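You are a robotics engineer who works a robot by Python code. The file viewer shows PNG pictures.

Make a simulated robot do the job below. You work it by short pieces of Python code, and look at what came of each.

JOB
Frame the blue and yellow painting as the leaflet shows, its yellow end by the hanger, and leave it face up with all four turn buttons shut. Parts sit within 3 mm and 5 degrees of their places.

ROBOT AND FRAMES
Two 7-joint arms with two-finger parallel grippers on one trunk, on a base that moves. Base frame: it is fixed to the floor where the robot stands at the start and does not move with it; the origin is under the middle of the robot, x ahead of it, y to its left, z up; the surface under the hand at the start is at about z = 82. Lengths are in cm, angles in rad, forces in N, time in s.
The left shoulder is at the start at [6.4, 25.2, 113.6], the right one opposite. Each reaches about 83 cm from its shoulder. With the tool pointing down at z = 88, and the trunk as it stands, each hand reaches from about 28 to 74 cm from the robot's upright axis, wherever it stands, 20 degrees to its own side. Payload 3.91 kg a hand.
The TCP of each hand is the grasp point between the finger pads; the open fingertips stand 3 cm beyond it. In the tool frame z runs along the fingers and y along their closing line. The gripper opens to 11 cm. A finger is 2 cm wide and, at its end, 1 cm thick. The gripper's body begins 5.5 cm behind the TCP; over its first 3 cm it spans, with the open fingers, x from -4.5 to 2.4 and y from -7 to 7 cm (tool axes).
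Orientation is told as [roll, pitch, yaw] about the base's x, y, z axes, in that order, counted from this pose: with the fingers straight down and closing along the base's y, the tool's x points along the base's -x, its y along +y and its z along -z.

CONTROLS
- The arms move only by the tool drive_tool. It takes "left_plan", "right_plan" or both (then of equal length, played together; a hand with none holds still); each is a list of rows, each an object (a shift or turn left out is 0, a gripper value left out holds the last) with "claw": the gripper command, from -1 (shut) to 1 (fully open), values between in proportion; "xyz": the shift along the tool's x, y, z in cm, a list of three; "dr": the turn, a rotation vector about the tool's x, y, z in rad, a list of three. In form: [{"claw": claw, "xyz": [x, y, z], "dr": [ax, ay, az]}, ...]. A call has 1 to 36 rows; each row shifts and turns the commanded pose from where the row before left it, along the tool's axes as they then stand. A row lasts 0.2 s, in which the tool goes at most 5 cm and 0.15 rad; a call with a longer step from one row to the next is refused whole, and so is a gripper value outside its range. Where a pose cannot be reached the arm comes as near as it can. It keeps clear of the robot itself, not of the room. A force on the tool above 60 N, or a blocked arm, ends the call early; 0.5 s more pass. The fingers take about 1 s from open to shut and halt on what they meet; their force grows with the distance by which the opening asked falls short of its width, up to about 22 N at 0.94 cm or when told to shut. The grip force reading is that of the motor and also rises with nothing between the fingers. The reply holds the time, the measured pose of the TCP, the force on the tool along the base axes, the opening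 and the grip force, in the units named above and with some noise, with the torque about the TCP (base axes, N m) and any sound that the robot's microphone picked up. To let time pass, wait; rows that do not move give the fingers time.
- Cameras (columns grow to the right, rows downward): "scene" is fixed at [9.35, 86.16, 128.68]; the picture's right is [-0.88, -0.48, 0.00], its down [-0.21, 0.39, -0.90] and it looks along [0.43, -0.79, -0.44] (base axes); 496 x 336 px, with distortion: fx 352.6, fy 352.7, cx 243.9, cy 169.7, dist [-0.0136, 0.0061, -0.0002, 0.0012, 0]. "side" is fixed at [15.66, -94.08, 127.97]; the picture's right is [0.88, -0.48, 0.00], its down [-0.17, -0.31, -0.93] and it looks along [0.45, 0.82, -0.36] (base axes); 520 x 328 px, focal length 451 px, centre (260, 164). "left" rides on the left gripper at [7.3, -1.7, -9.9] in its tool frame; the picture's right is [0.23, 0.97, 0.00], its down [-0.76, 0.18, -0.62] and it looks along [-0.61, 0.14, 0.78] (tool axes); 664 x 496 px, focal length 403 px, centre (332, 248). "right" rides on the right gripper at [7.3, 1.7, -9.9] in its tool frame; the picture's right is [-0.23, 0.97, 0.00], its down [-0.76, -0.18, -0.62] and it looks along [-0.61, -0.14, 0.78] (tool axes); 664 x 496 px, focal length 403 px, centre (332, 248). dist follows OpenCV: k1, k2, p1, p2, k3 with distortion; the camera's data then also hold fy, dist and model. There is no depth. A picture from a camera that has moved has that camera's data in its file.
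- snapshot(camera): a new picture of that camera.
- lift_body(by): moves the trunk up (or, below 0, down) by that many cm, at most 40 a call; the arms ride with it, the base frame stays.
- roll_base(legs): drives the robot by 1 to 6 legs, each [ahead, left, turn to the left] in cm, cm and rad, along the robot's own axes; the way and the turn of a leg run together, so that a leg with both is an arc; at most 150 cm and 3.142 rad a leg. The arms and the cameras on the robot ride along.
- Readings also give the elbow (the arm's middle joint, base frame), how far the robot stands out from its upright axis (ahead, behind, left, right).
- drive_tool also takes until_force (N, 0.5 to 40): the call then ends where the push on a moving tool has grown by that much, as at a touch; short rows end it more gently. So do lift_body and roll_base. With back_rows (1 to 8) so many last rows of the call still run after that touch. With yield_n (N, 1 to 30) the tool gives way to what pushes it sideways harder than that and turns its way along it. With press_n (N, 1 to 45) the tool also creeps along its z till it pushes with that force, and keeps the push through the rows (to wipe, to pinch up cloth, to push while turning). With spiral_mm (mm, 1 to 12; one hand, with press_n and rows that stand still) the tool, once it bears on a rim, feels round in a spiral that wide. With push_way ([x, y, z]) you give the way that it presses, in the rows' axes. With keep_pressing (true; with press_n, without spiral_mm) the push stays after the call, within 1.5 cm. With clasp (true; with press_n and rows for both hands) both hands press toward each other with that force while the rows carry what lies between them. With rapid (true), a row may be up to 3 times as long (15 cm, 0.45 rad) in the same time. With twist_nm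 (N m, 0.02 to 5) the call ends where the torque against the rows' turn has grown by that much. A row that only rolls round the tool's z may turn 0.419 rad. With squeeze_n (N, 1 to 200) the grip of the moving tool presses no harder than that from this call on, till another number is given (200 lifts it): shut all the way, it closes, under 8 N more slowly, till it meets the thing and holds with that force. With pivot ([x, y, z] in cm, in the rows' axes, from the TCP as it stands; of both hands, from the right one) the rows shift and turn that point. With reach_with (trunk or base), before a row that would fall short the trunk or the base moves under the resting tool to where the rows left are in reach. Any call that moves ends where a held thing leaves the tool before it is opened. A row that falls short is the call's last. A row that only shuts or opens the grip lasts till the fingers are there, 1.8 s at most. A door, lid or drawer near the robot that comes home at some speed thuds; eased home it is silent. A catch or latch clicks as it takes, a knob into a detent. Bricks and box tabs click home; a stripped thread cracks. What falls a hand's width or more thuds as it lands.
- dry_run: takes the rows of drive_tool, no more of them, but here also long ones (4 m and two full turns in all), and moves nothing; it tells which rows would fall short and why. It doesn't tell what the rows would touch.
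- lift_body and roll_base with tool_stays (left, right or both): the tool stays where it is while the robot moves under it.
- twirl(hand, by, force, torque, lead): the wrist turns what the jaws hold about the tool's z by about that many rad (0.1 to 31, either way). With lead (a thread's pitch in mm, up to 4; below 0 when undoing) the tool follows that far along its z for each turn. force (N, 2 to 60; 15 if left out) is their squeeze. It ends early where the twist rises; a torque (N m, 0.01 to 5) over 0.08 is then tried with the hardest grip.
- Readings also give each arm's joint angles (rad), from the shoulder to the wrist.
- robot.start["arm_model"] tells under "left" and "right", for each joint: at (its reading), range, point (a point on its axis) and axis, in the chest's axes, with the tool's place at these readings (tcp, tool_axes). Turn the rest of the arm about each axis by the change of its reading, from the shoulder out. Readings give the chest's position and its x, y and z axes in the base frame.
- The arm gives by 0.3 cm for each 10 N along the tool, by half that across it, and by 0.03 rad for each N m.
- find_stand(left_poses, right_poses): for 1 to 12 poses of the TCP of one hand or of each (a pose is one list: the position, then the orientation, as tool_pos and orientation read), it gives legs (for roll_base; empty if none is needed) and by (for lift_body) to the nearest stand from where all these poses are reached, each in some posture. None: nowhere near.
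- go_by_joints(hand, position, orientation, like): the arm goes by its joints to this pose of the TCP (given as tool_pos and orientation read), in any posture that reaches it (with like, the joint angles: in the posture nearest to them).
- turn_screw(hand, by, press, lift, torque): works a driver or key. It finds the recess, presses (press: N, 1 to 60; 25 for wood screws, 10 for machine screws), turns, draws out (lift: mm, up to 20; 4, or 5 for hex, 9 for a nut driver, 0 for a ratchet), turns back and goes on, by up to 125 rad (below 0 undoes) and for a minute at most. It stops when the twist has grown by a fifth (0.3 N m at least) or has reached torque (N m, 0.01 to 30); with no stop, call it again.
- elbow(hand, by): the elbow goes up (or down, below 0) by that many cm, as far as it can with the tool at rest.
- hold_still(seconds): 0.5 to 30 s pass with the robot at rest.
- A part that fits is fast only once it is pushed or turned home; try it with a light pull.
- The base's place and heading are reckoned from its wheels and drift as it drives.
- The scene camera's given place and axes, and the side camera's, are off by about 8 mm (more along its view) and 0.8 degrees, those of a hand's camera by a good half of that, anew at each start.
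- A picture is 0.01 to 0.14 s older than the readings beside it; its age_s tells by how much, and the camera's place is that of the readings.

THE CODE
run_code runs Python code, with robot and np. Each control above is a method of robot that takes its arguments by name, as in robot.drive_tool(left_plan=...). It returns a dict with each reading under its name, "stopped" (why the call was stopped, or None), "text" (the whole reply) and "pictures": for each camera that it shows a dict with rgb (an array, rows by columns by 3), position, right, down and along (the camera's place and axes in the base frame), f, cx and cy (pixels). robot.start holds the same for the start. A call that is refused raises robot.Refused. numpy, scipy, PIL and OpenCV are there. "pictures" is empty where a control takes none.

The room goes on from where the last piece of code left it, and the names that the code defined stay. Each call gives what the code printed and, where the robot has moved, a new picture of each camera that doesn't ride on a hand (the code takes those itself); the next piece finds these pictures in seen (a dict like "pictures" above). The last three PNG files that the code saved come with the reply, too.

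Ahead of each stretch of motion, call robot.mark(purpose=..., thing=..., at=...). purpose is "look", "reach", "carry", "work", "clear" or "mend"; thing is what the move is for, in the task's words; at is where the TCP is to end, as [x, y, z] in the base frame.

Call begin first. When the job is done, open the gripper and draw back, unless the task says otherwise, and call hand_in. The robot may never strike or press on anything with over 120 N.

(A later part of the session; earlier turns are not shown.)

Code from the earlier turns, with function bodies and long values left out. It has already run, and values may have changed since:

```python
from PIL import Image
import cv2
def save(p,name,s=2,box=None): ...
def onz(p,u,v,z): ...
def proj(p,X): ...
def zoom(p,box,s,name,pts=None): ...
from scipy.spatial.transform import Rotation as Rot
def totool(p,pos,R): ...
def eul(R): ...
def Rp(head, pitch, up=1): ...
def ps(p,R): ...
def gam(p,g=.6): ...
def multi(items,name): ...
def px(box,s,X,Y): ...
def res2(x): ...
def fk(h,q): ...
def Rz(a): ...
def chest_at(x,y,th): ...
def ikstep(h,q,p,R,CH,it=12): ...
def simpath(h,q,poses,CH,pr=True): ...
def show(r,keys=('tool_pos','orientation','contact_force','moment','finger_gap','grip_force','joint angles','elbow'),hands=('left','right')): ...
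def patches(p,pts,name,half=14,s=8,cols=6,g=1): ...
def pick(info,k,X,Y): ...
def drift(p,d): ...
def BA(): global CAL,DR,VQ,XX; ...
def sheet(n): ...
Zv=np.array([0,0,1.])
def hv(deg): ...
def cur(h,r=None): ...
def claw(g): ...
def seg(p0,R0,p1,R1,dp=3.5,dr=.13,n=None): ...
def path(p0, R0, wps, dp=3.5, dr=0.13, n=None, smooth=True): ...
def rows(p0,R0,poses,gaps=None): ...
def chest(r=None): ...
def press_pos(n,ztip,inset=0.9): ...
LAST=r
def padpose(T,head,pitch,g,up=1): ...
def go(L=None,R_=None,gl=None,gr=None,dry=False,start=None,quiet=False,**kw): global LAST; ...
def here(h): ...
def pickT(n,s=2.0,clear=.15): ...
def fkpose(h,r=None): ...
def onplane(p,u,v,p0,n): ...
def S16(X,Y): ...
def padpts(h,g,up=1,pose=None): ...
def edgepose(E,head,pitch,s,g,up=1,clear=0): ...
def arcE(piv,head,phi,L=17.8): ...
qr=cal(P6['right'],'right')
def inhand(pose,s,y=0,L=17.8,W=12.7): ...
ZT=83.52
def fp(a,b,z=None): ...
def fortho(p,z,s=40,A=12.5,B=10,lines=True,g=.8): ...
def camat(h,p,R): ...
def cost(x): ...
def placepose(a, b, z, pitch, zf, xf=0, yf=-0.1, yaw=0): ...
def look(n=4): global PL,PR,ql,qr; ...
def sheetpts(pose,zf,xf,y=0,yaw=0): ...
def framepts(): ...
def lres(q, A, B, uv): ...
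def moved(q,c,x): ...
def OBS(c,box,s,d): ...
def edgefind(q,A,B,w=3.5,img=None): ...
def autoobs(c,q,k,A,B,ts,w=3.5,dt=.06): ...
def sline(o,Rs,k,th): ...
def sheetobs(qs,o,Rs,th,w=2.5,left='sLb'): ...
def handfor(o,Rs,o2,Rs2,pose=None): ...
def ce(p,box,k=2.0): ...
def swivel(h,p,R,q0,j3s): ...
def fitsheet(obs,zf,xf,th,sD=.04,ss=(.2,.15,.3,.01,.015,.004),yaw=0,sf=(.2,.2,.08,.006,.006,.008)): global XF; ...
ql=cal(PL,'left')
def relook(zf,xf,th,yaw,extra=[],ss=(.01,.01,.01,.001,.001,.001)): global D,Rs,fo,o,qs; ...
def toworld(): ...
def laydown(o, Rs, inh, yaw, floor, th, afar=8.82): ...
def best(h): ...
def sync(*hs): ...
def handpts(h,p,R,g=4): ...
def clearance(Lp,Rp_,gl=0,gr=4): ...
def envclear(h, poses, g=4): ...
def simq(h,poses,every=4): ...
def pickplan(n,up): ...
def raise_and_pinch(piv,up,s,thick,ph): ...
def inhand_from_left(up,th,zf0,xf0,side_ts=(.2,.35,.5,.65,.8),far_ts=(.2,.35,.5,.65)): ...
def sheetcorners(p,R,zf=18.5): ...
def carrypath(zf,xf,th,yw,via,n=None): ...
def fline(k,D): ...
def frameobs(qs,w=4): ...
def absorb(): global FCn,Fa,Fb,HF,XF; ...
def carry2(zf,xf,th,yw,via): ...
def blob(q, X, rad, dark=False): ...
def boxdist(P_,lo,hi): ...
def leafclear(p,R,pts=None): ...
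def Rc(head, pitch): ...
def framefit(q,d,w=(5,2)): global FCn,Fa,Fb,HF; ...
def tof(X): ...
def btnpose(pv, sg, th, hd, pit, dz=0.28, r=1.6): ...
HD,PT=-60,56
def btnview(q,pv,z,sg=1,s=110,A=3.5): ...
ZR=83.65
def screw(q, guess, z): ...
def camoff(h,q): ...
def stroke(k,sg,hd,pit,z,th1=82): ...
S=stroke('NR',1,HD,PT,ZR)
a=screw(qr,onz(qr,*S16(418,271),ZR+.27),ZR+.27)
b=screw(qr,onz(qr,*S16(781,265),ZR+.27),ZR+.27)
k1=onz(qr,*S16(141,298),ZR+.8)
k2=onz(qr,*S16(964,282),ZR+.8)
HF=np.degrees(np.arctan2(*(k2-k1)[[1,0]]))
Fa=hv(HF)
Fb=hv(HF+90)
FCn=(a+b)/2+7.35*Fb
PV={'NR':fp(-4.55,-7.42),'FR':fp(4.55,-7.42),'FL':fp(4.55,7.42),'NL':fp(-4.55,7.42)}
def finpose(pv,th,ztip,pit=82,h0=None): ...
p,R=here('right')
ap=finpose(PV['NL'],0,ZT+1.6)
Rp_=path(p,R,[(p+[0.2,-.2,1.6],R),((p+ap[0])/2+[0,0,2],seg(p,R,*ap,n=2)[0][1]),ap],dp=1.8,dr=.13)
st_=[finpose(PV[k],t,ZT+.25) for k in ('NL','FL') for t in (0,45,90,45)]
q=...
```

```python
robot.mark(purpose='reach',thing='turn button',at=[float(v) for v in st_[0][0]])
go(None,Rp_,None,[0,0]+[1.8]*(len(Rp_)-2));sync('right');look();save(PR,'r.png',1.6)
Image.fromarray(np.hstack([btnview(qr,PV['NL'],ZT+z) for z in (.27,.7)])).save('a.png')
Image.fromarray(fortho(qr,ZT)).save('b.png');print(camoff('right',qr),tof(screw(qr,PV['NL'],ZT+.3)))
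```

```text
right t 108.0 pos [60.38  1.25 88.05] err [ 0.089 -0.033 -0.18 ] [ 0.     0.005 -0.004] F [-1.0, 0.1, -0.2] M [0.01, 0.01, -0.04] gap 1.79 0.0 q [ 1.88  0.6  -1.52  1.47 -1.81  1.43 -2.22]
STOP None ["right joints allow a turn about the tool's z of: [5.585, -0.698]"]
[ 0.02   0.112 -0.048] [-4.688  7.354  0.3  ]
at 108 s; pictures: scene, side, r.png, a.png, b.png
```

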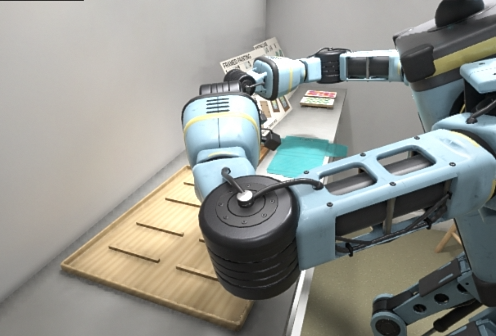

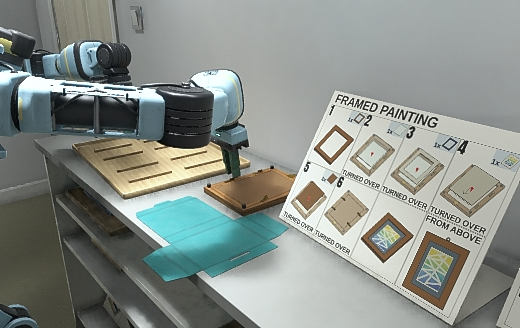

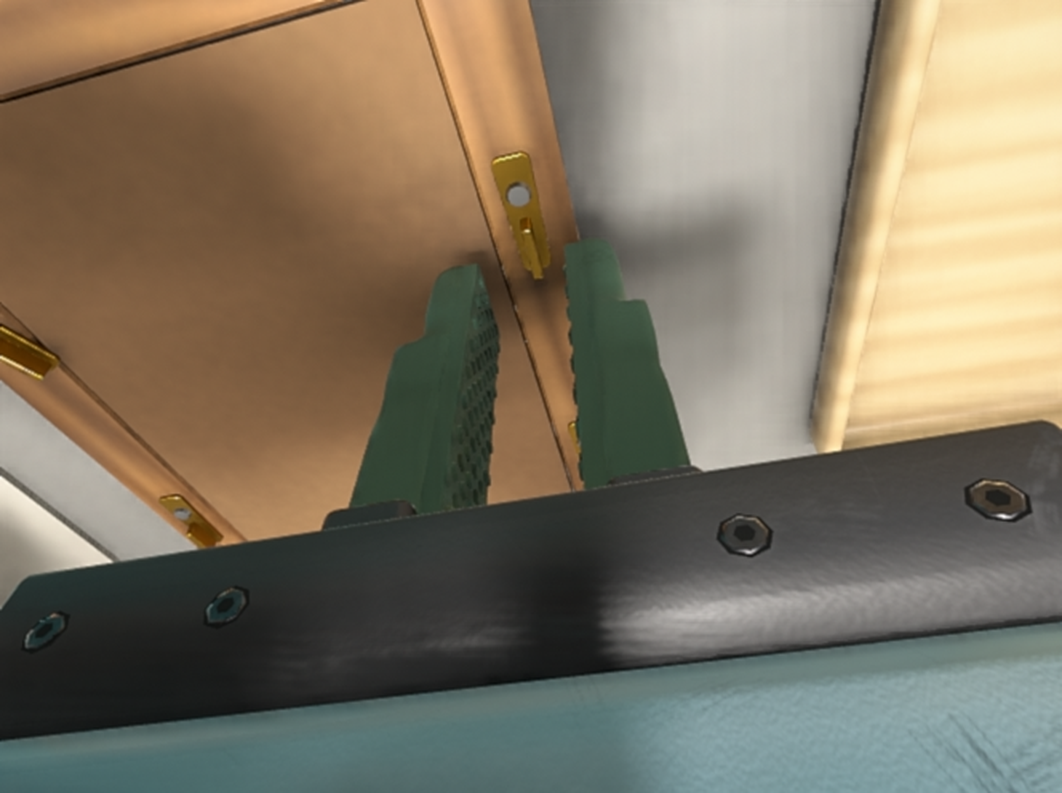

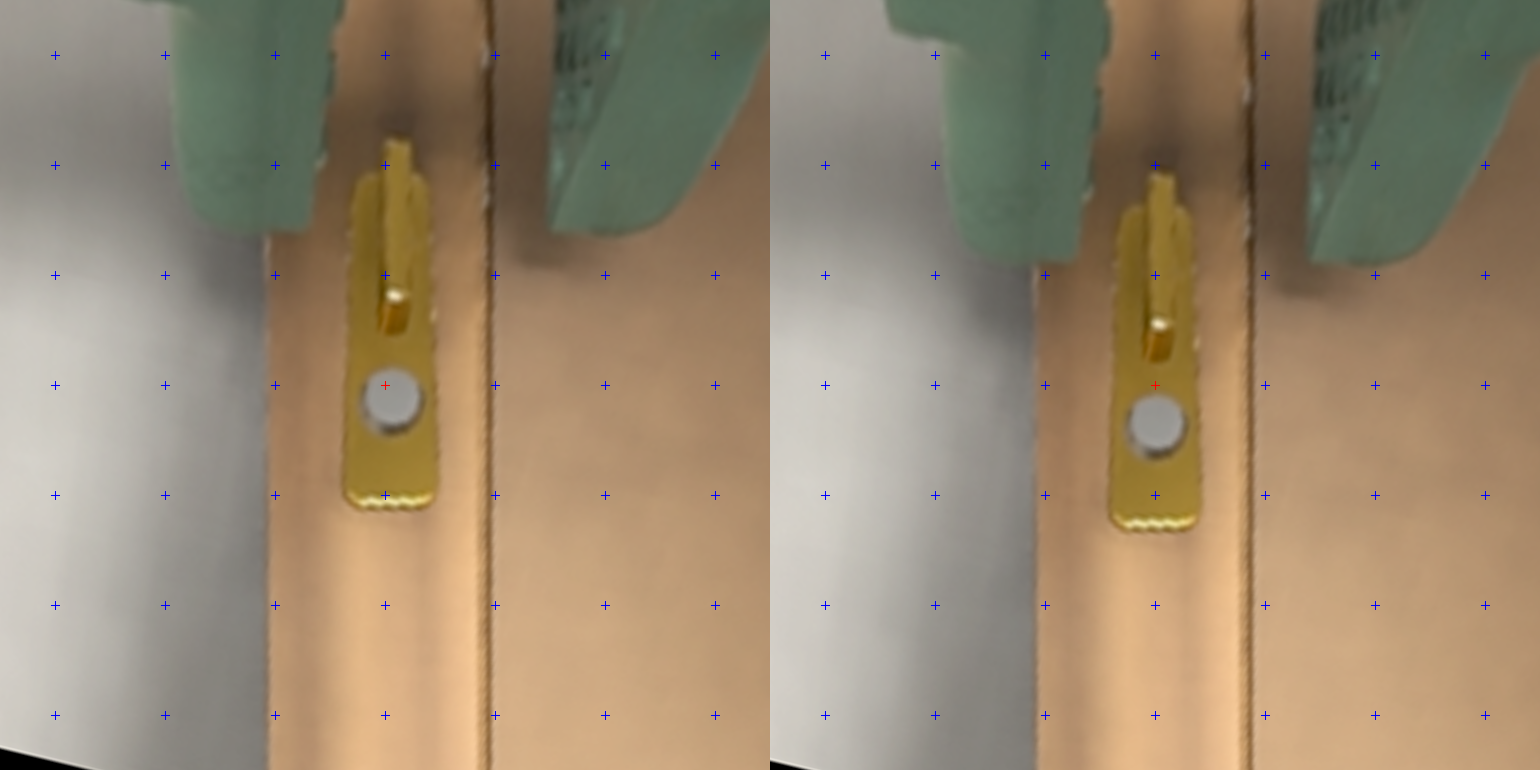

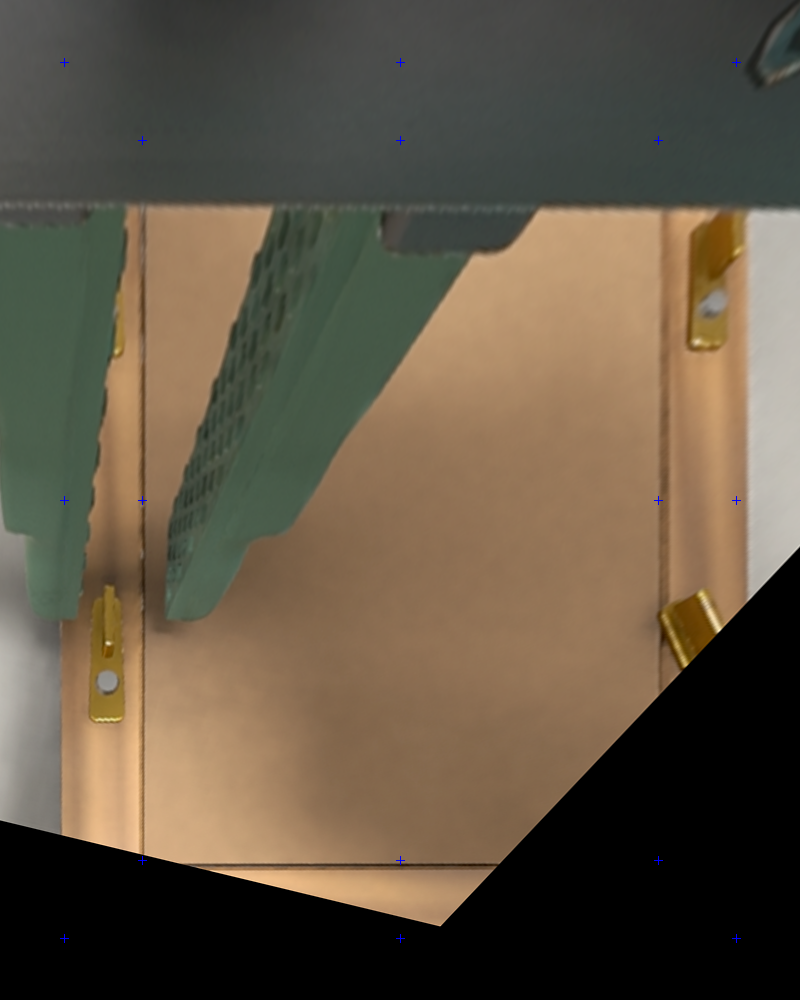

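```python
def twistbtn(k):
    pv=screw(qr,PV[k],ZT+.35)+camoff('right',qr)*[1,1,0];PV[k]=pv
    a=finpose(pv,1,ZT+.3)
    robot.mark(purpose='work',thing='turn button',at=[float(v) for v in finpose(pv,90,ZT+.3)[0]])
    r=go(None,seg(*here('right'),*a,n=3)+[a]*3,None,[1.8]*4+[0]*2)
    assert .05<r['right_finger_gap']<1.0 and abs(r['right_contact_force'][2])<6
    go(None,[finpose(pv,t,ZT+.3) for t in np.linspace(1,91,13)[1:]],twist_nm=.35)
twistbtn('NL');look();save(PR,'r.png',1.6)
Image.fromarray(btnview(qr,PV['NL'],ZT+.2)).save('a.png')
```

```text
right t 109.6 pos [60.2   1.28 87.04] err [ 0.042 -0.014  0.11 ] [ 0.002 -0.     0.002] F [0.3, -0.5, 0.5] M [-0.06, -0.01, 0.01] gap 0.17 22.0 q [ 1.86  0.6  -1.53  1.47 -1.82  1.41 -2.2 ]
STOP None ["right joints allow a turn about the tool's z of: [5.76, -0.698]"]
right t 112.4 pos [59.2   0.09 86.97] err [-0.026 -0.008  0.04 ] [-0.002 -0.001  0.002] F [-0.1, -0.6, 0.3] M [0.02, 0.02, 0.04] gap 0.17 21.6 q [ 1.81  0.52 -1.44  1.38 -1.86  1.66 -0.68]
STOP None ["right joints allow a turn about the tool's z of: [3.84, -2.269]"]
at 112 s; pictures: scene, side, r.png, a.png
```

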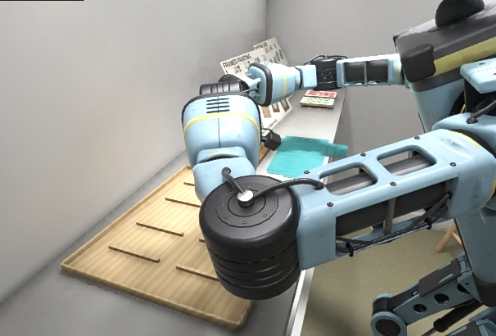

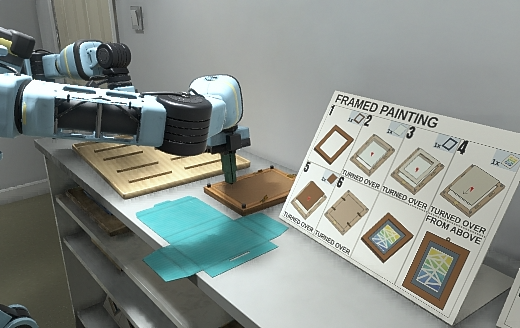

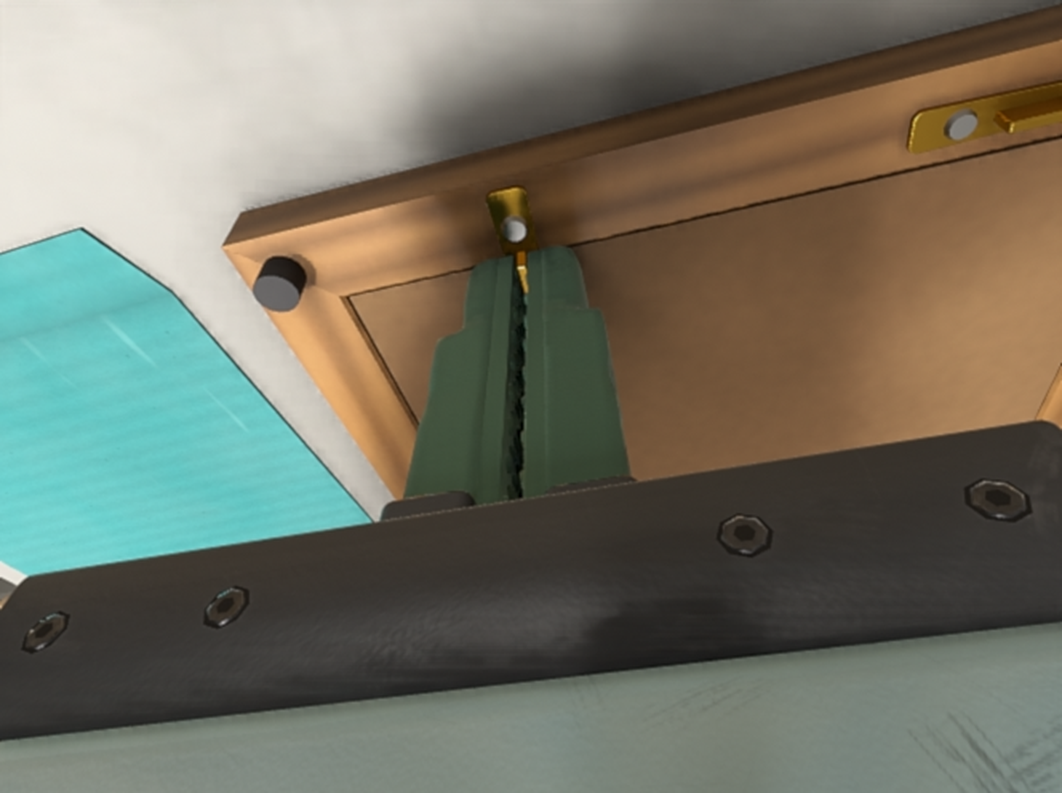

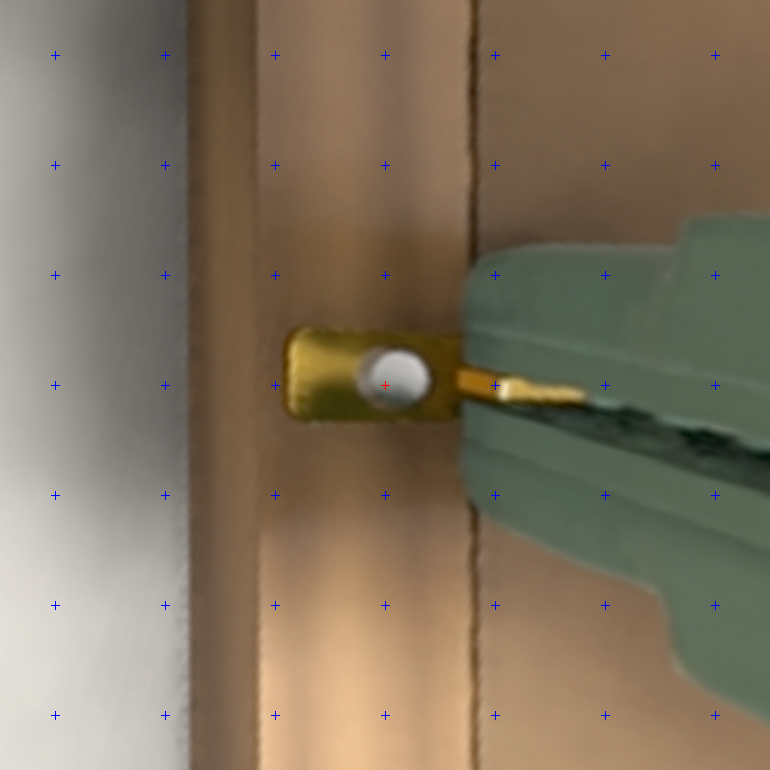

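```python
PV['FL']=screw(qr,PV['FL'],ZT+.35);KNL=onz(qr,*S16(277,291),ZT+.85);print(tof(PV['FL']),KNL,tof(KNL))
p,R=here('right');ap=finpose(PV['FL'],0,ZT+1.5)
Rp_=[(p,R)]+path(p,R,[(p+[0,0,1.1],R),((p+ap[0])/2+[0,0,1.2],seg(p,R,*ap,n=2)[0][1]),ap],dp=1.3,dr=.14)
robot.mark(purpose='reach',thing='turn button',at=[float(v) for v in finpose(PV['FL'],0,ZT+.3)[0]])
go(None,Rp_,None,1.8);sync('right');look()
print(tof(screw(qr,PV['FL'],ZT+.35)));assert np.linalg.norm(screw(qr,PV['FL'],ZT+.35)-PV['FL'])<.5
twistbtn('FL');look();save(PR,'r.png',1.6)
Image.fromarray(np.hstack([btnview(qr,PV[k],ZT+.2) for k in ('FL','NL')])).save('a.png');Image.fromarray(fortho(qr,ZT)).save('b.png')
```

```text
[4.363 7.501 0.35 ] [53.82   0.562 84.37 ] [-9.985  7.615  0.85 ]
right t 116.1 pos [69.18  2.6  88.25] err [ 0.076 -0.015  0.12 ] [-0.003  0.     0.005] F [0.2, -0.7, -0.6] M [-0.01, 0.03, -0.01] gap 1.78 0.0 q [ 1.89  0.35 -1.48  0.91 -1.79  1.4  -2.55]
STOP None ["right joints allow a turn about the tool's z of: [5.585, -0.349]"]
[4.247 7.551 0.35 ]
right t 117.8 pos [69.1   2.65 87.  ] err [0.05  0.001 0.07 ] [ 0.009 -0.006 -0.   ] F [0.9, -0.1, 0.5] M [-0.05, 0.0, 0.02] gap 0.18 22.0 q [ 1.87  0.35 -1.48  0.9  -1.79  1.37 -2.52]
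STOP None ["right joints allow a turn about the tool's z of: [5.585, -0.349]"]
right t 120.6 pos [68.15  1.41 87.05] err [ 0.033 -0.042  0.12 ] [ 0.005 -0.006 -0.006] F [-0.3, 0.7, 2.7] M [-0.04, 0.05, 0.0] gap 0.18 21.7 q [ 1.87  0.23 -1.46  0.72 -1.85  1.56 -1.03]
STOP None ["right joints allow a turn about the tool's z of: [4.014, -1.92]"]
at 121 s; pictures: scene, side, r.png, a.png, b.png
```

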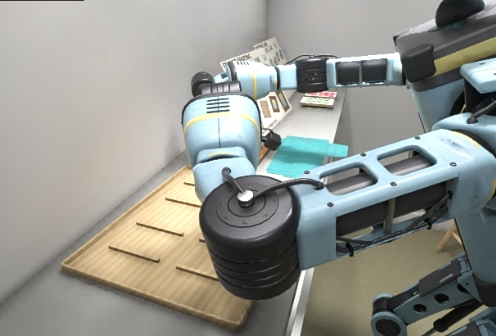

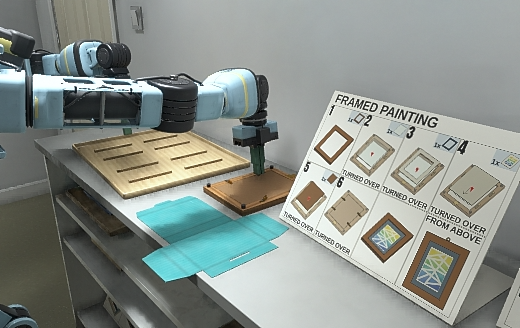

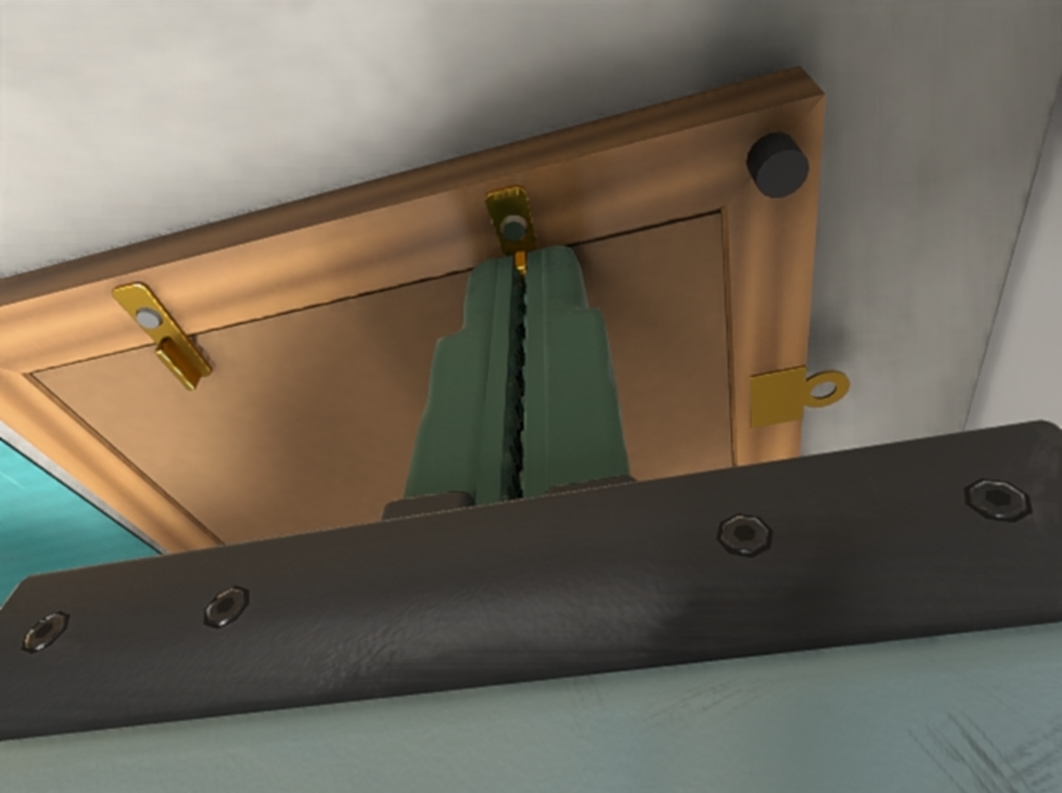

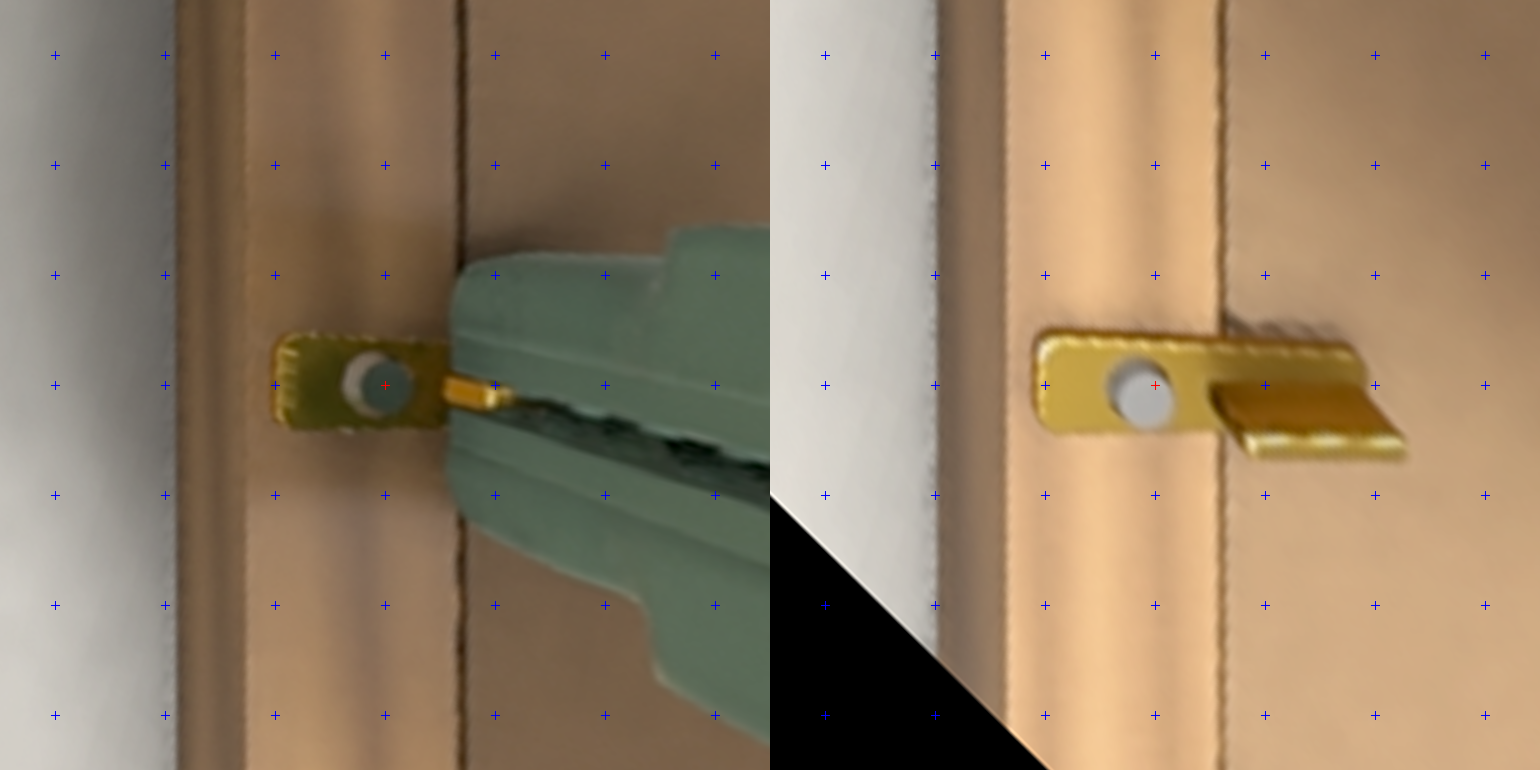

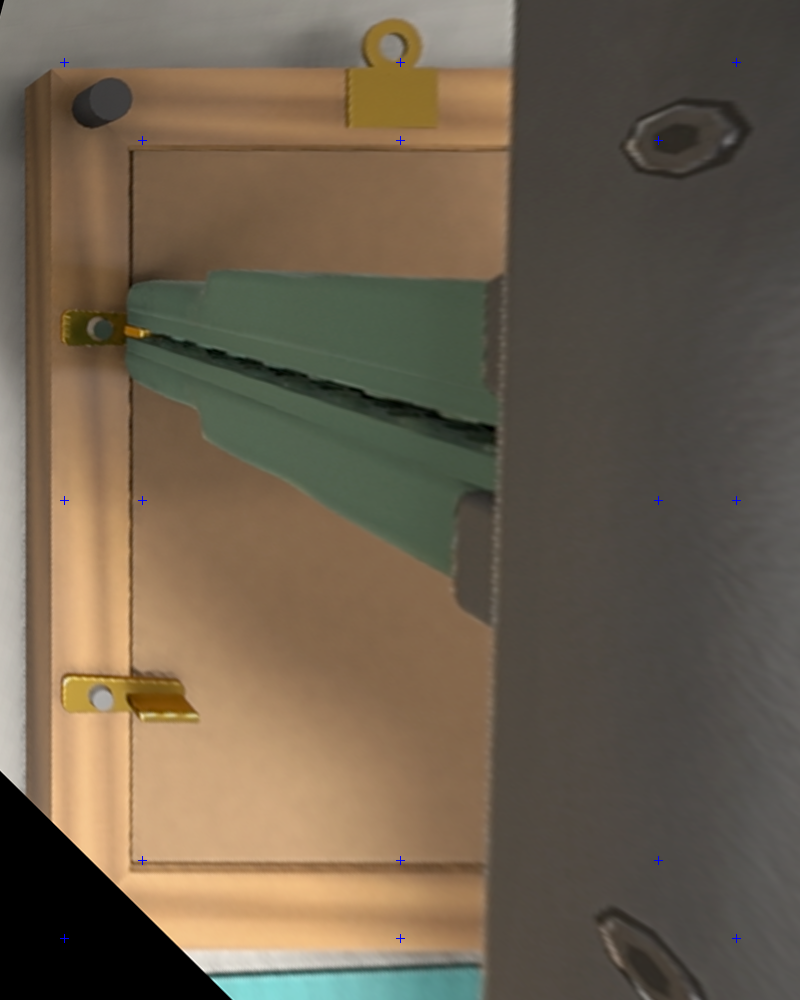

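```python
FCn=fp(-.2,.17);PV['NR']=fp(-4.55,-7.42);PV['FR']=fp(4.55,-7.42);KNL=fp(-10,7.46)
def cloud(h,g):
    sy=-1 if h=='left' else 1
    B=[([-1.6,-7,-11.5],[2.4,7,-5.5]),([-4.5,-3,-13],[0,3,-6]),([6.5,sy*2-2.2,-13.5],[11,sy*2+2.2,-9]),([-1,-g/2-1.9,-5.5],[1,g/2+1.9,0]),([-1,-g/2-1,0],[1,g/2+1,3]),([-3.5,-3.5,-16],[3.5,3.5,-11]),([2,sy-1.5,-15],[8,sy+1.5,-11])]
    out=[np.array(np.meshgrid(*[np.linspace(l,u,max(2,int(u-l)+1)) for l,u in zip(lo,hi)])).reshape(3,-1).T for lo,hi in B]
    v=np.random.RandomState(0).randn(200,3);out.append(v/np.linalg.norm(v,axis=1)[:,None]*6+[0,0,-19]);return np.vstack(out)
from scipy.spatial import cKDTree
def hh(l,r_,gl=1,gr=0):
    return round(float(cKDTree(l[0]+cloud('left',gl)@l[1].T).query(r_[0]+cloud('right',gr)@r_[1].T)[0].min()),1)
def footpose(K,hd,pit,dz=.14):
    R=Rc(hd,pit);low=np.array(K)-hv(hd)*.3;low[2]=ZT+dz;return low-R@[1,0,3],R
def tiltabout(pose,c,phi):
    M=Rot.from_rotvec(Fb*np.radians(phi)).as_matrix();return c+M@(pose[0]-c),M@pose[1]
TAB=82.1;pvF=fp(11.03,0,TAB)
for hd in (-70,-85,-100):
  for pit in (55,62):
    l=footpose(KNL,hd,pit);l2=tiltabout(l,pvF,10)
    ql_=simpath('left',LAST['left_joint angles'],[('',*l),('',*l2)],chest(),False)
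    print(hd,pit,np.round(ql_,2),'FR',[hh(l,btnpose(PV['FR'],1,90,h,56)) for h in (-45,-60)],'NR',[hh(l,btnpose(PV['NR'],1,90,h,56)) for h in (-5,-20,-35,-50)],
      'flip',[hh(l2,edgepose(arcE(pvF+b*Fb,HF,10,22.06),HF,38,3,5,1),1,5) for b in (0,-2,-3)],[hh(l2,edgepose(arcE(pvF+b*Fb,HF,10,22.06),HF,38,3,5,-1),1,5) for b in (0,)])
for h in (-5,-20,-35): print('leaf NR',h,leafclear(*btnpose(PV['NR'],1,5,h,56)))
for h in (-45,-52,-60): print('leaf FR',h,leafclear(*btnpose(PV['FR'],1,-24,h,56)))
```

```text
-70 55 [ 1.74 -0.13 -1.32  1.    1.51 -1.15 -0.32] FR [2.0, 3.0] NR [5.9, 3.9, 1.3, 0.0] flip [0.2, 0.3, 1.1] [3.7]
-70 62 [ 1.79 -0.22 -1.33  0.86  1.51 -1.26 -0.35] FR [1.3, 2.5] NR [4.6, 3.0, 0.4, 0.2] flip [0.2, 0.2, 0.5] [3.4]
-85 55 [ 1.75 -0.21 -1.25  0.77  1.65 -1.27 -0.75] FR [0.5, 1.8] NR [6.5, 4.7, 1.8, 0.1] flip [0.2, 1.8, 2.8] [4.2]
-85 62 [ 1.81 -0.31 -1.29  0.63  1.62 -1.35 -0.76] FR [0.2, 1.8] NR [5.2, 3.5, 1.0, 0.2] flip [0.2, 0.8, 1.8] [3.9]
-100 55 [ 1.84 -0.38 -1.19  0.21  1.76 -1.45 -1.29] FR [0.2, 0.6] NR [6.4, 4.5, 2.3, 0.2] flip [1.5, 3.4, 4.0] [4.6]
-100 62 [ 1.89 -0.38 -1.23  0.08  1.71 -1.48 -1.3 ] FR [0.2, 0.7] NR [5.1, 3.2, 1.6, 0.1] flip [0.6, 2.3, 3.3] [4.4]
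leaf NR -5 [ 5.3 14.5  3.8 13.9]
leaf NR -20 [ 6.5 15.8  3.4 14.7]
leaf NR -35 [ 7.5 16.9  3.4 15.2]
leaf FR -45 [ 2.6 15.2  8.  10.9]
leaf FR -52 [ 3.2 16.   8.1 11.2]
leaf FR -60 [ 4.1 16.7  8.3 11.4]
at 121 s; pictures: none, as the robot has not moved
```

```python
def armcloud(h,pose,q0):
    q=simpath(h,q0,[('',*pose)],chest(),False);q,e,pts=ikstep(h,q,*pose,chest());return np.array([pts[5]+(pts[3]-pts[5])*t for t in np.linspace(.2,1,9)]),q,e,pts
def full(l,r_,gl=1,gr=0):
    fl,ql_,el,_=armcloud('left',l,LAST['left_joint angles']);fr,qr_,er,pts=armcloud('right',r_,LAST['right_joint angles'])
    cl=l[0]+cloud('left',gl)@l[1].T;cr=r_[0]+cloud('right',gr)@r_[1].T
    return hh(l,r_,gl,gr),round(min(cKDTree(cl).query(fr)[0].min()-6.5,cKDTree(cr).query(fl)[0].min()-6.5),1),round(float(qr_[3]),2),round(float(qr_[4]),2),round(float(el+er),3)
for hd,pit in ((-70,47),(-80,47),(-88,47)):
    l=footpose(KNL,hd,pit);l2=tiltabout(l,pvF,10);print(hd,pit,'lowest cam',(l[0]+l[1]@[11,0,-9])[2],np.round(armcloud('left',l2,LAST['left_joint angles'])[1],2))
    for h,pt_ in ((-60,56),(-70,56),(-66,64)): print('  FR',h,pt_,full(l,btnpose(PV['FR'],1,90,h,pt_)),full(l,btnpose(PV['FR'],1,-24,h,pt_)),leafclear(*btnpose(PV['FR'],1,-24,h,pt_)).min())
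    for h,pt_ in ((-15,56),(-30,64)): print('  NR',h,pt_,full(l,btnpose(PV['NR'],1,90,h,pt_)),leafclear(*btnpose(PV['NR'],1,5,h,pt_)).min())
    for b in (0,-2,-3): print('  flip',b,full(l2,edgepose(arcE(pvF+b*Fb,HF,10,22.06),HF,42,3,5,1),1,5))
```

```text
-70 47 lowest cam 85.61626081880505 [ 1.67 -0.05 -1.28  1.13  1.48 -1.04 -0.32]
  FR -60 56 (3.9, np.float64(7.1), 1.0, -2.12, 0.0) (6.5, np.float64(8.6), 0.9, -2.11, 0.0) 4.1
  FR -70 56 (6.1, np.float64(7.0), 0.84, -2.08, 0.0) (8.3, np.float64(8.5), 0.7, -2.08, 0.0) 5.1
  FR -66 64 (6.5, np.float64(9.4), 0.88, -2.02, 0.0) (8.8, np.float64(10.9), 0.74, -2.01, 0.0) 3.4
  NR -15 56 (6.4, np.float64(13.3), 1.87, -2.33, 0.0) 3.5
  NR -30 64 (3.1, np.float64(12.4), 1.75, -2.15, 0.0) 3.3
  flip 0 (0.3, np.float64(10.2), 2.15, -2.75, 0.0)
  flip -2 (1.2, np.float64(12.1), 2.15, -2.74, 0.0)
  flip -3 (2.2, np.float64(13.0), 2.14, -2.73, 0.0)
-80 47 lowest cam 85.61626081880505 [ 1.67 -0.1  -1.22  0.97  1.61 -1.13 -0.62]
  FR -60 56 (2.5, np.float64(6.6), 1.0, -2.12, 0.0) (5.1, np.float64(8.1), 0.9, -2.11, 0.0) 4.1
  FR -70 56 (5.0, np.float64(6.5), 0.84, -2.08, 0.0) (7.0, np.float64(8.0), 0.7, -2.08, 0.0) 5.1
  FR -66 64 (5.2, np.float64(8.9), 0.88, -2.02, 0.0) (7.5, np.float64(10.4), 0.74, -2.01, 0.0) 3.4
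  NR -15 56 (6.7, np.float64(13.9), 1.87, -2.33, 0.0) 3.5
  NR -30 64 (3.8, np.float64(12.9), 1.75, -2.15, 0.0) 3.3
  flip 0 (0.6, np.float64(10.4), 2.15, -2.75, 0.0)
  flip -2 (2.4, np.float64(12.3), 2.15, -2.74, 0.0)
  flip -3 (3.1, np.float64(13.3), 2.14, -2.73, 0.0)
-88 47 lowest cam 85.61626081880505 [ 1.68 -0.16 -1.18  0.81  1.69 -1.22 -0.86]
  FR -60 56 (1.6, np.float64(6.2), 1.0, -2.12, 0.0) (4.0, np.float64(7.7), 0.9, -2.11, 0.0) 4.1
  FR -70 56 (4.3, np.float64(6.0), 0.84, -2.08, 0.0) (6.1, np.float64(7.5), 0.7, -2.08, 0.0) 5.1
  FR -66 64 (4.3, np.float64(8.5), 0.88, -2.02, 0.0) (6.5, np.float64(10.0), 0.74, -2.01, 0.0) 3.4
  NR -15 56 (6.6, np.float64(14.3), 1.87, -2.33, 0.0) 3.5
  NR -30 64 (4.3, np.float64(13.2), 1.75, -2.15, 0.0) 3.3
  flip 0 (1.3, np.float64(10.4), 2.15, -2.75, 0.0)
  flip -2 (3.0, np.float64(12.2), 2.15, -2.74, 0.0)
  flip -3 (3.5, np.float64(13.1), 2.14, -2.73, 0.0)
at 121 s; pictures: none, as the robot has not moved
```

```python
sync();LH,LPI=-83,49
p,R=here('right');ap=btnpose(PV['FR'],1,-24,-68,60,1.6)
Rp_=[(p,R)]+path(p,R,[(p+[0,0,1.3],R),((p+ap[0])/2+[0,0,1.5],seg(p,R,*ap,n=2)[0][1]),ap],dp=1.5,dr=.12)
pl,Rl=here('left');al=footpose(KNL,LH,LPI,1.8)
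Lp=path(pl,Rl,[((pl+al[0])/2+[0,0,1],seg(pl,Rl,*al,n=2)[0][1]),al],dp=2.4)
print(len(Lp),len(Rp_),[hh(Lp[min(i,len(Lp)-1)],Rp_[min(i,len(Rp_)-1)],3,0) for i in range(max(len(Lp),len(Rp_)))])
n=max(len(Lp),len(Rp_));l=footpose(KNL,LH,LPI)
ex=[btnpose(PV['FR'],1,t,-68,60) for t in (-24,30,90)]+[btnpose(PV['NR'],1,t,-15,56) for t in (5,90)]
t=robot.dry_run(left_plan=rows(pl,Rl,Lp+[Lp[-1]]*(n-len(Lp))+[l]*5),right_plan=rows(p,R,Rp_+[Rp_[-1]]*(n-len(Rp_))+ex))['text'];print(t);assert 'every row' in t
robot.mark(purpose='reach',thing='frame',at=[float(v) for v in l[0]])
go(Lp,Rp_,2.8,[1.8]*4+[0]*(len(Rp_)-4));sync();look()
zoom(gam(ql,.8),(0,0,664,400),2,'l.png',[proj(ql,KNL+.8*Zv)]);save(PR,'r.png',1.6);Image.fromarray(np.hstack([fortho(ql,ZT),fortho(qr,ZR+.05)])).save('b.png')
```

```text
15 13 [23.9, 22.4, 20.9, 20.1, 19.5, 18.9, 17.9, 16.7, 15.5, 14.4, 13.3, 12.1, 10.5, 8.3, 6.5]
every row is in reach
left t 124.1 pos [53.73  1.96 88.22] err [ 0.309 -0.089 -0.02 ] [ 0.    -0.006 -0.   ] F [0.2, 0.1, 0.7] M [0.02, -0.02, -0.02] gap 2.81 0.1 q [ 1.65 -0.05 -1.3   1.11  1.48 -1.03 -0.62]
right t 124.1 pos [ 72.44 -11.92  88.08] err [ 0.074  0.007 -0.138] [0.001 0.    0.001] F [-0.6, 0.2, 0.4] M [-0.02, 0.0, 0.01] gap 0.0 17.2 q [ 1.92  0.37 -1.66  0.76 -2.06  1.52 -1.33]
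STOP None ["left joints allow a turn about the tool's z of: [2.269, -3.665]", "right joints allow a turn about the tool's z of: [4.538, -1.571]"]
at 124 s; pictures: scene, side, l.png, r.png, b.png
```

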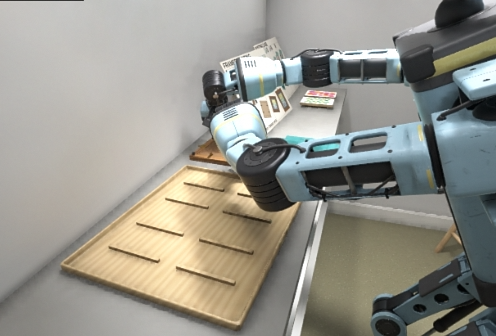

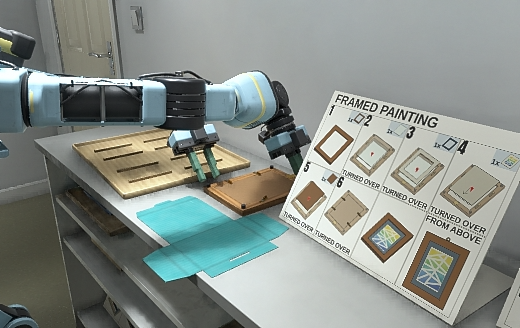

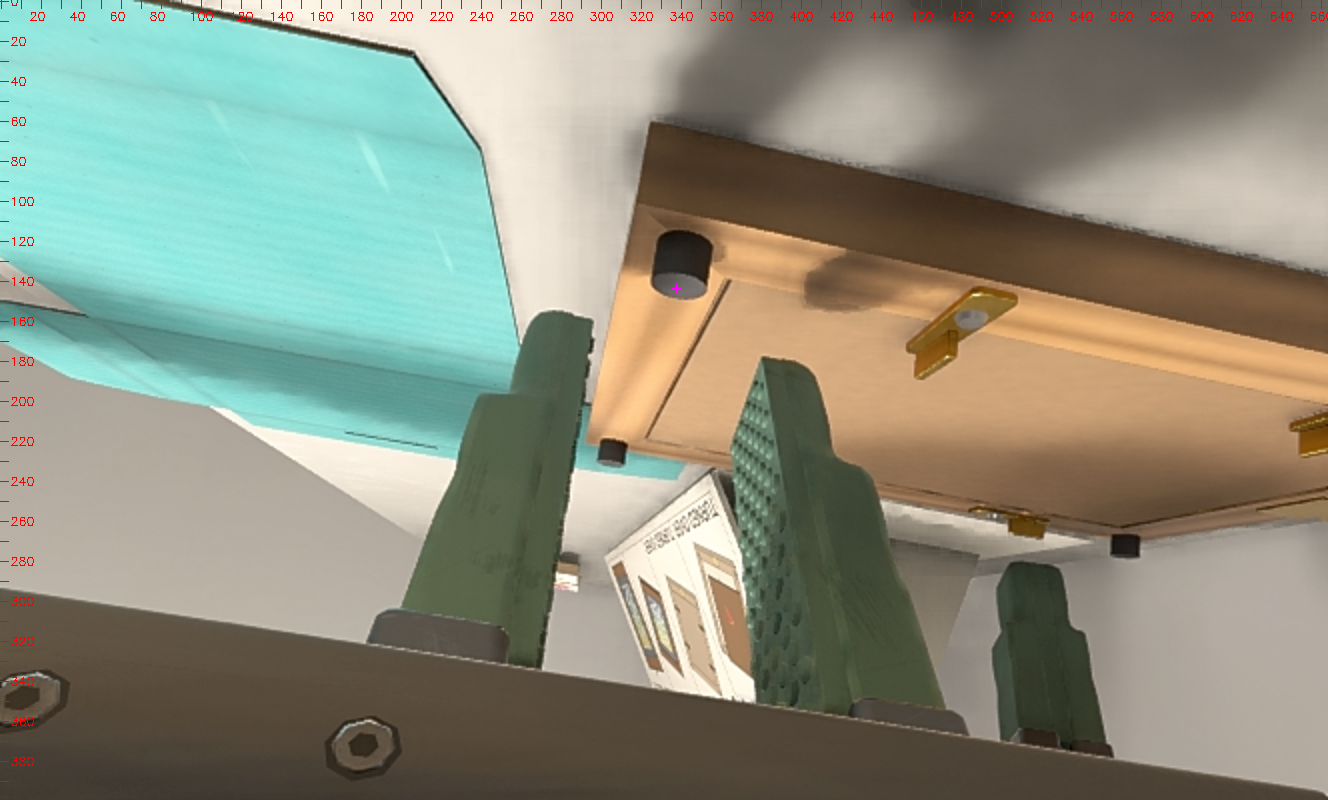

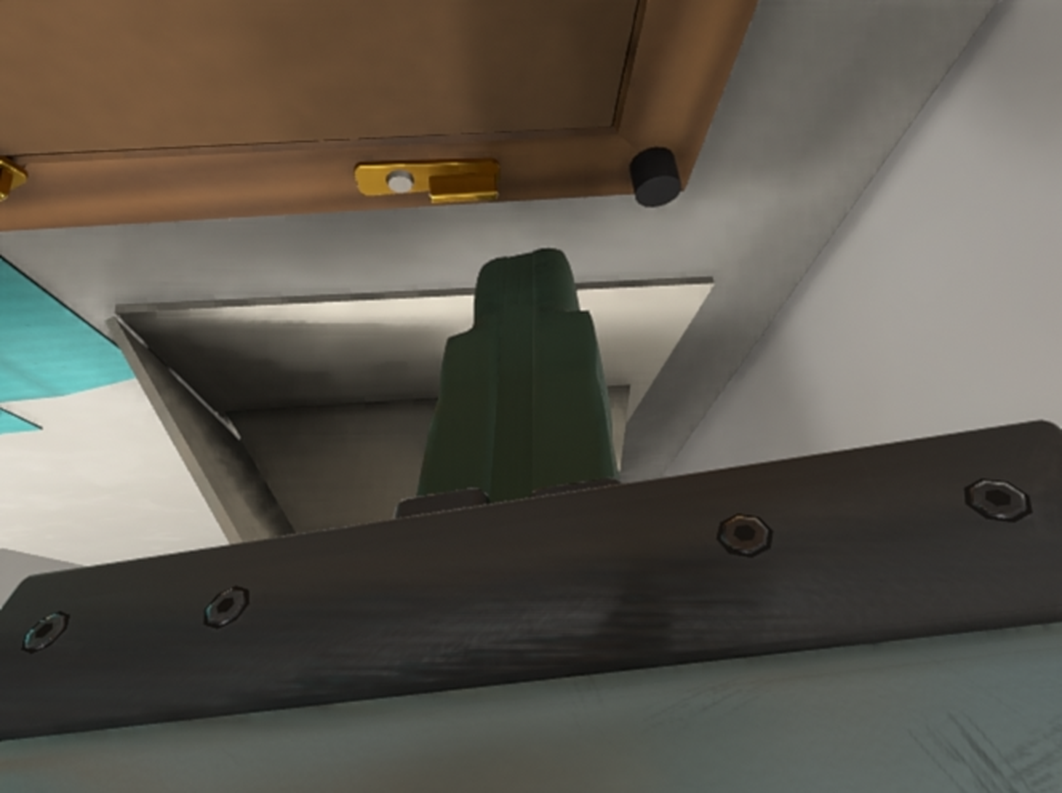

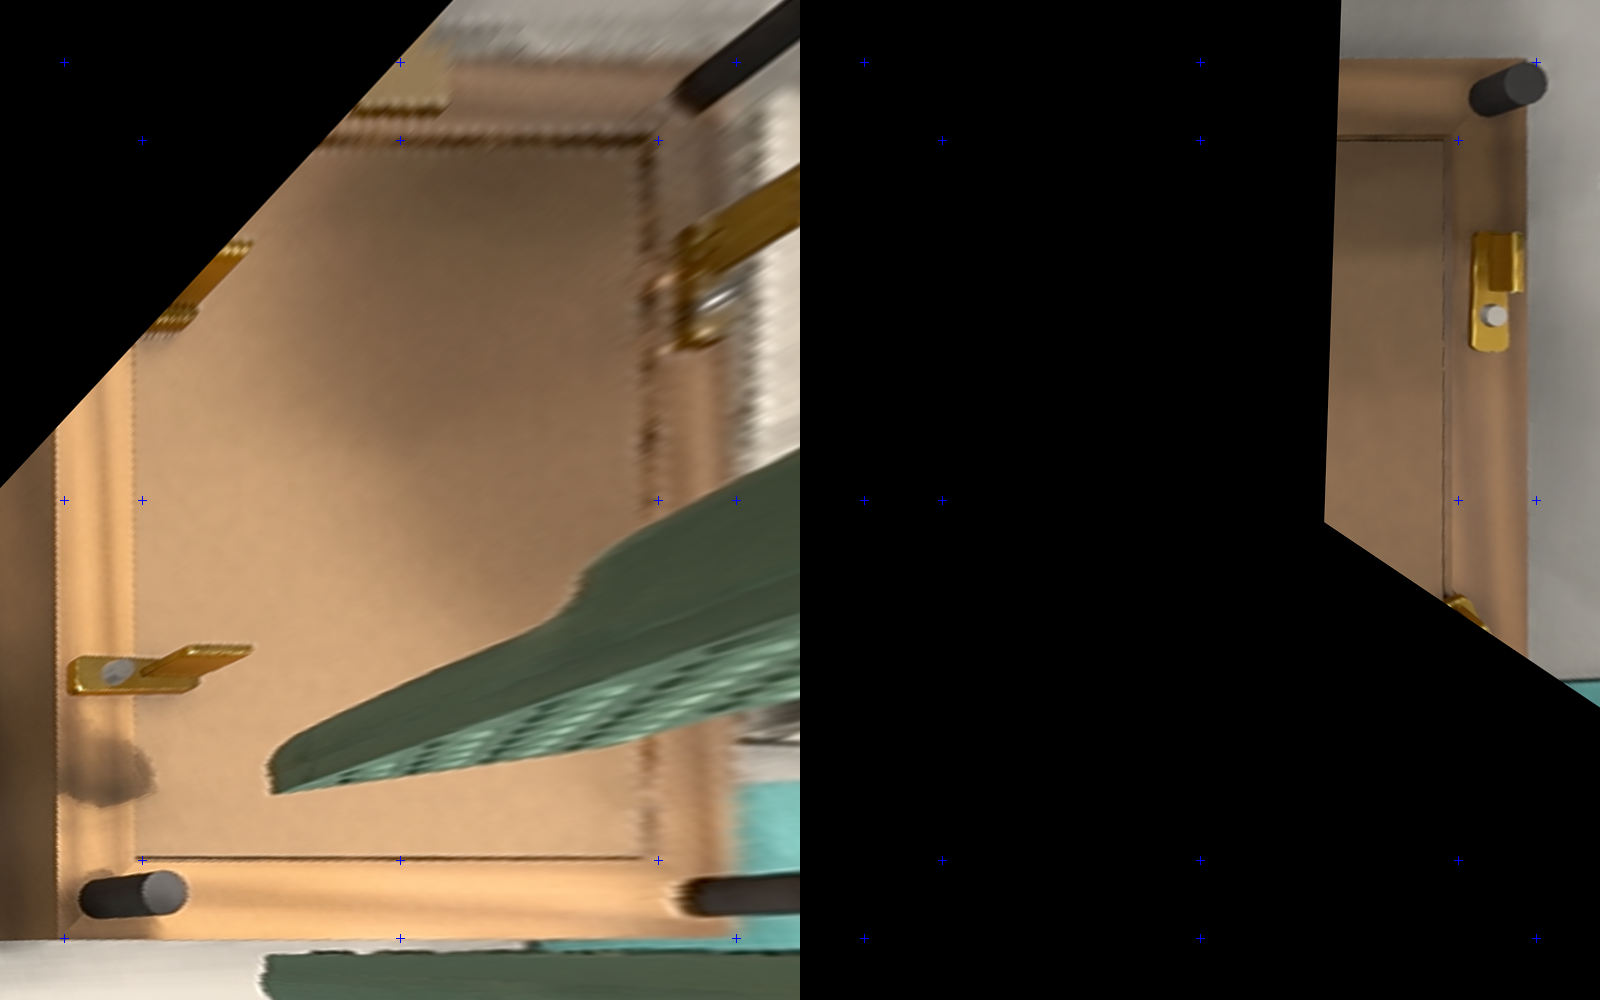

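```python
KNL=onz(ql,680/2-.5,284/2-.5,ZT+.78)+camoff('left',ql)*[1,1,0];print(tof(KNL))
l=footpose(KNL,LH,LPI,.12)
r=go(seg(*here('left'),*l,n=4)+[l]*3,None,[2.8]*5+[0]*2)
look();zoom(gam(ql,.8),(200,60,500,300),4,'l.png')
assert .7<r['left_finger_gap']<1.2
PV['FR']=screw(qr,PV['FR'],ZR+.25)+camoff('right',qr)*[1,1,0];print(tof(PV['FR']))
S=stroke('FR',1,-68,60,ZR,80)
robot.mark(purpose='work',thing='turn button',at=[float(v) for v in S[-1][0]])
r=go(None,S,None,None,until_force=9);print(r['left_contact_force'],r['left_moment']);look();save(PR,'r.png',1.6)
Image.fromarray(np.hstack([btnview(qr,PV['FR'],ZR+z) for z in (.12,.7)])).save('a.png')
```

```text
[-9.849  7.638  0.78 ]
left t 126.0 pos [53.4   2.29 86.62] err [-0.145  0.043  0.06 ] [-0.002  0.001  0.001] F [-0.3, -0.7, 0.5] M [-0.01, -0.01, 0.01] gap 0.91 21.8 q [ 1.62 -0.05 -1.31  1.11  1.48 -1.01 -0.64]
STOP None ["left joints allow a turn about the tool's z of: [2.269, -3.665]"]
[ 4.599 -6.975  0.38 ]
right t 128.8 pos [71.1  -9.57 87.01] err [ 0.17  -0.176 -0.008] [ 0.    -0.002  0.002] F [1.3, 0.0, 1.3] M [0.0, -0.04, 0.01] gap 0.0 17.7 q [ 1.91  0.37 -1.67  0.84 -2.07  1.54 -1.24]
STOP None ["right joints allow a turn about the tool's z of: [4.538, -1.745]"]
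[0.5, -0.4, 1.2] [0.0, -0.08, -0.04]
at 129 s; pictures: scene, side, l.png, r.png, a.png
```

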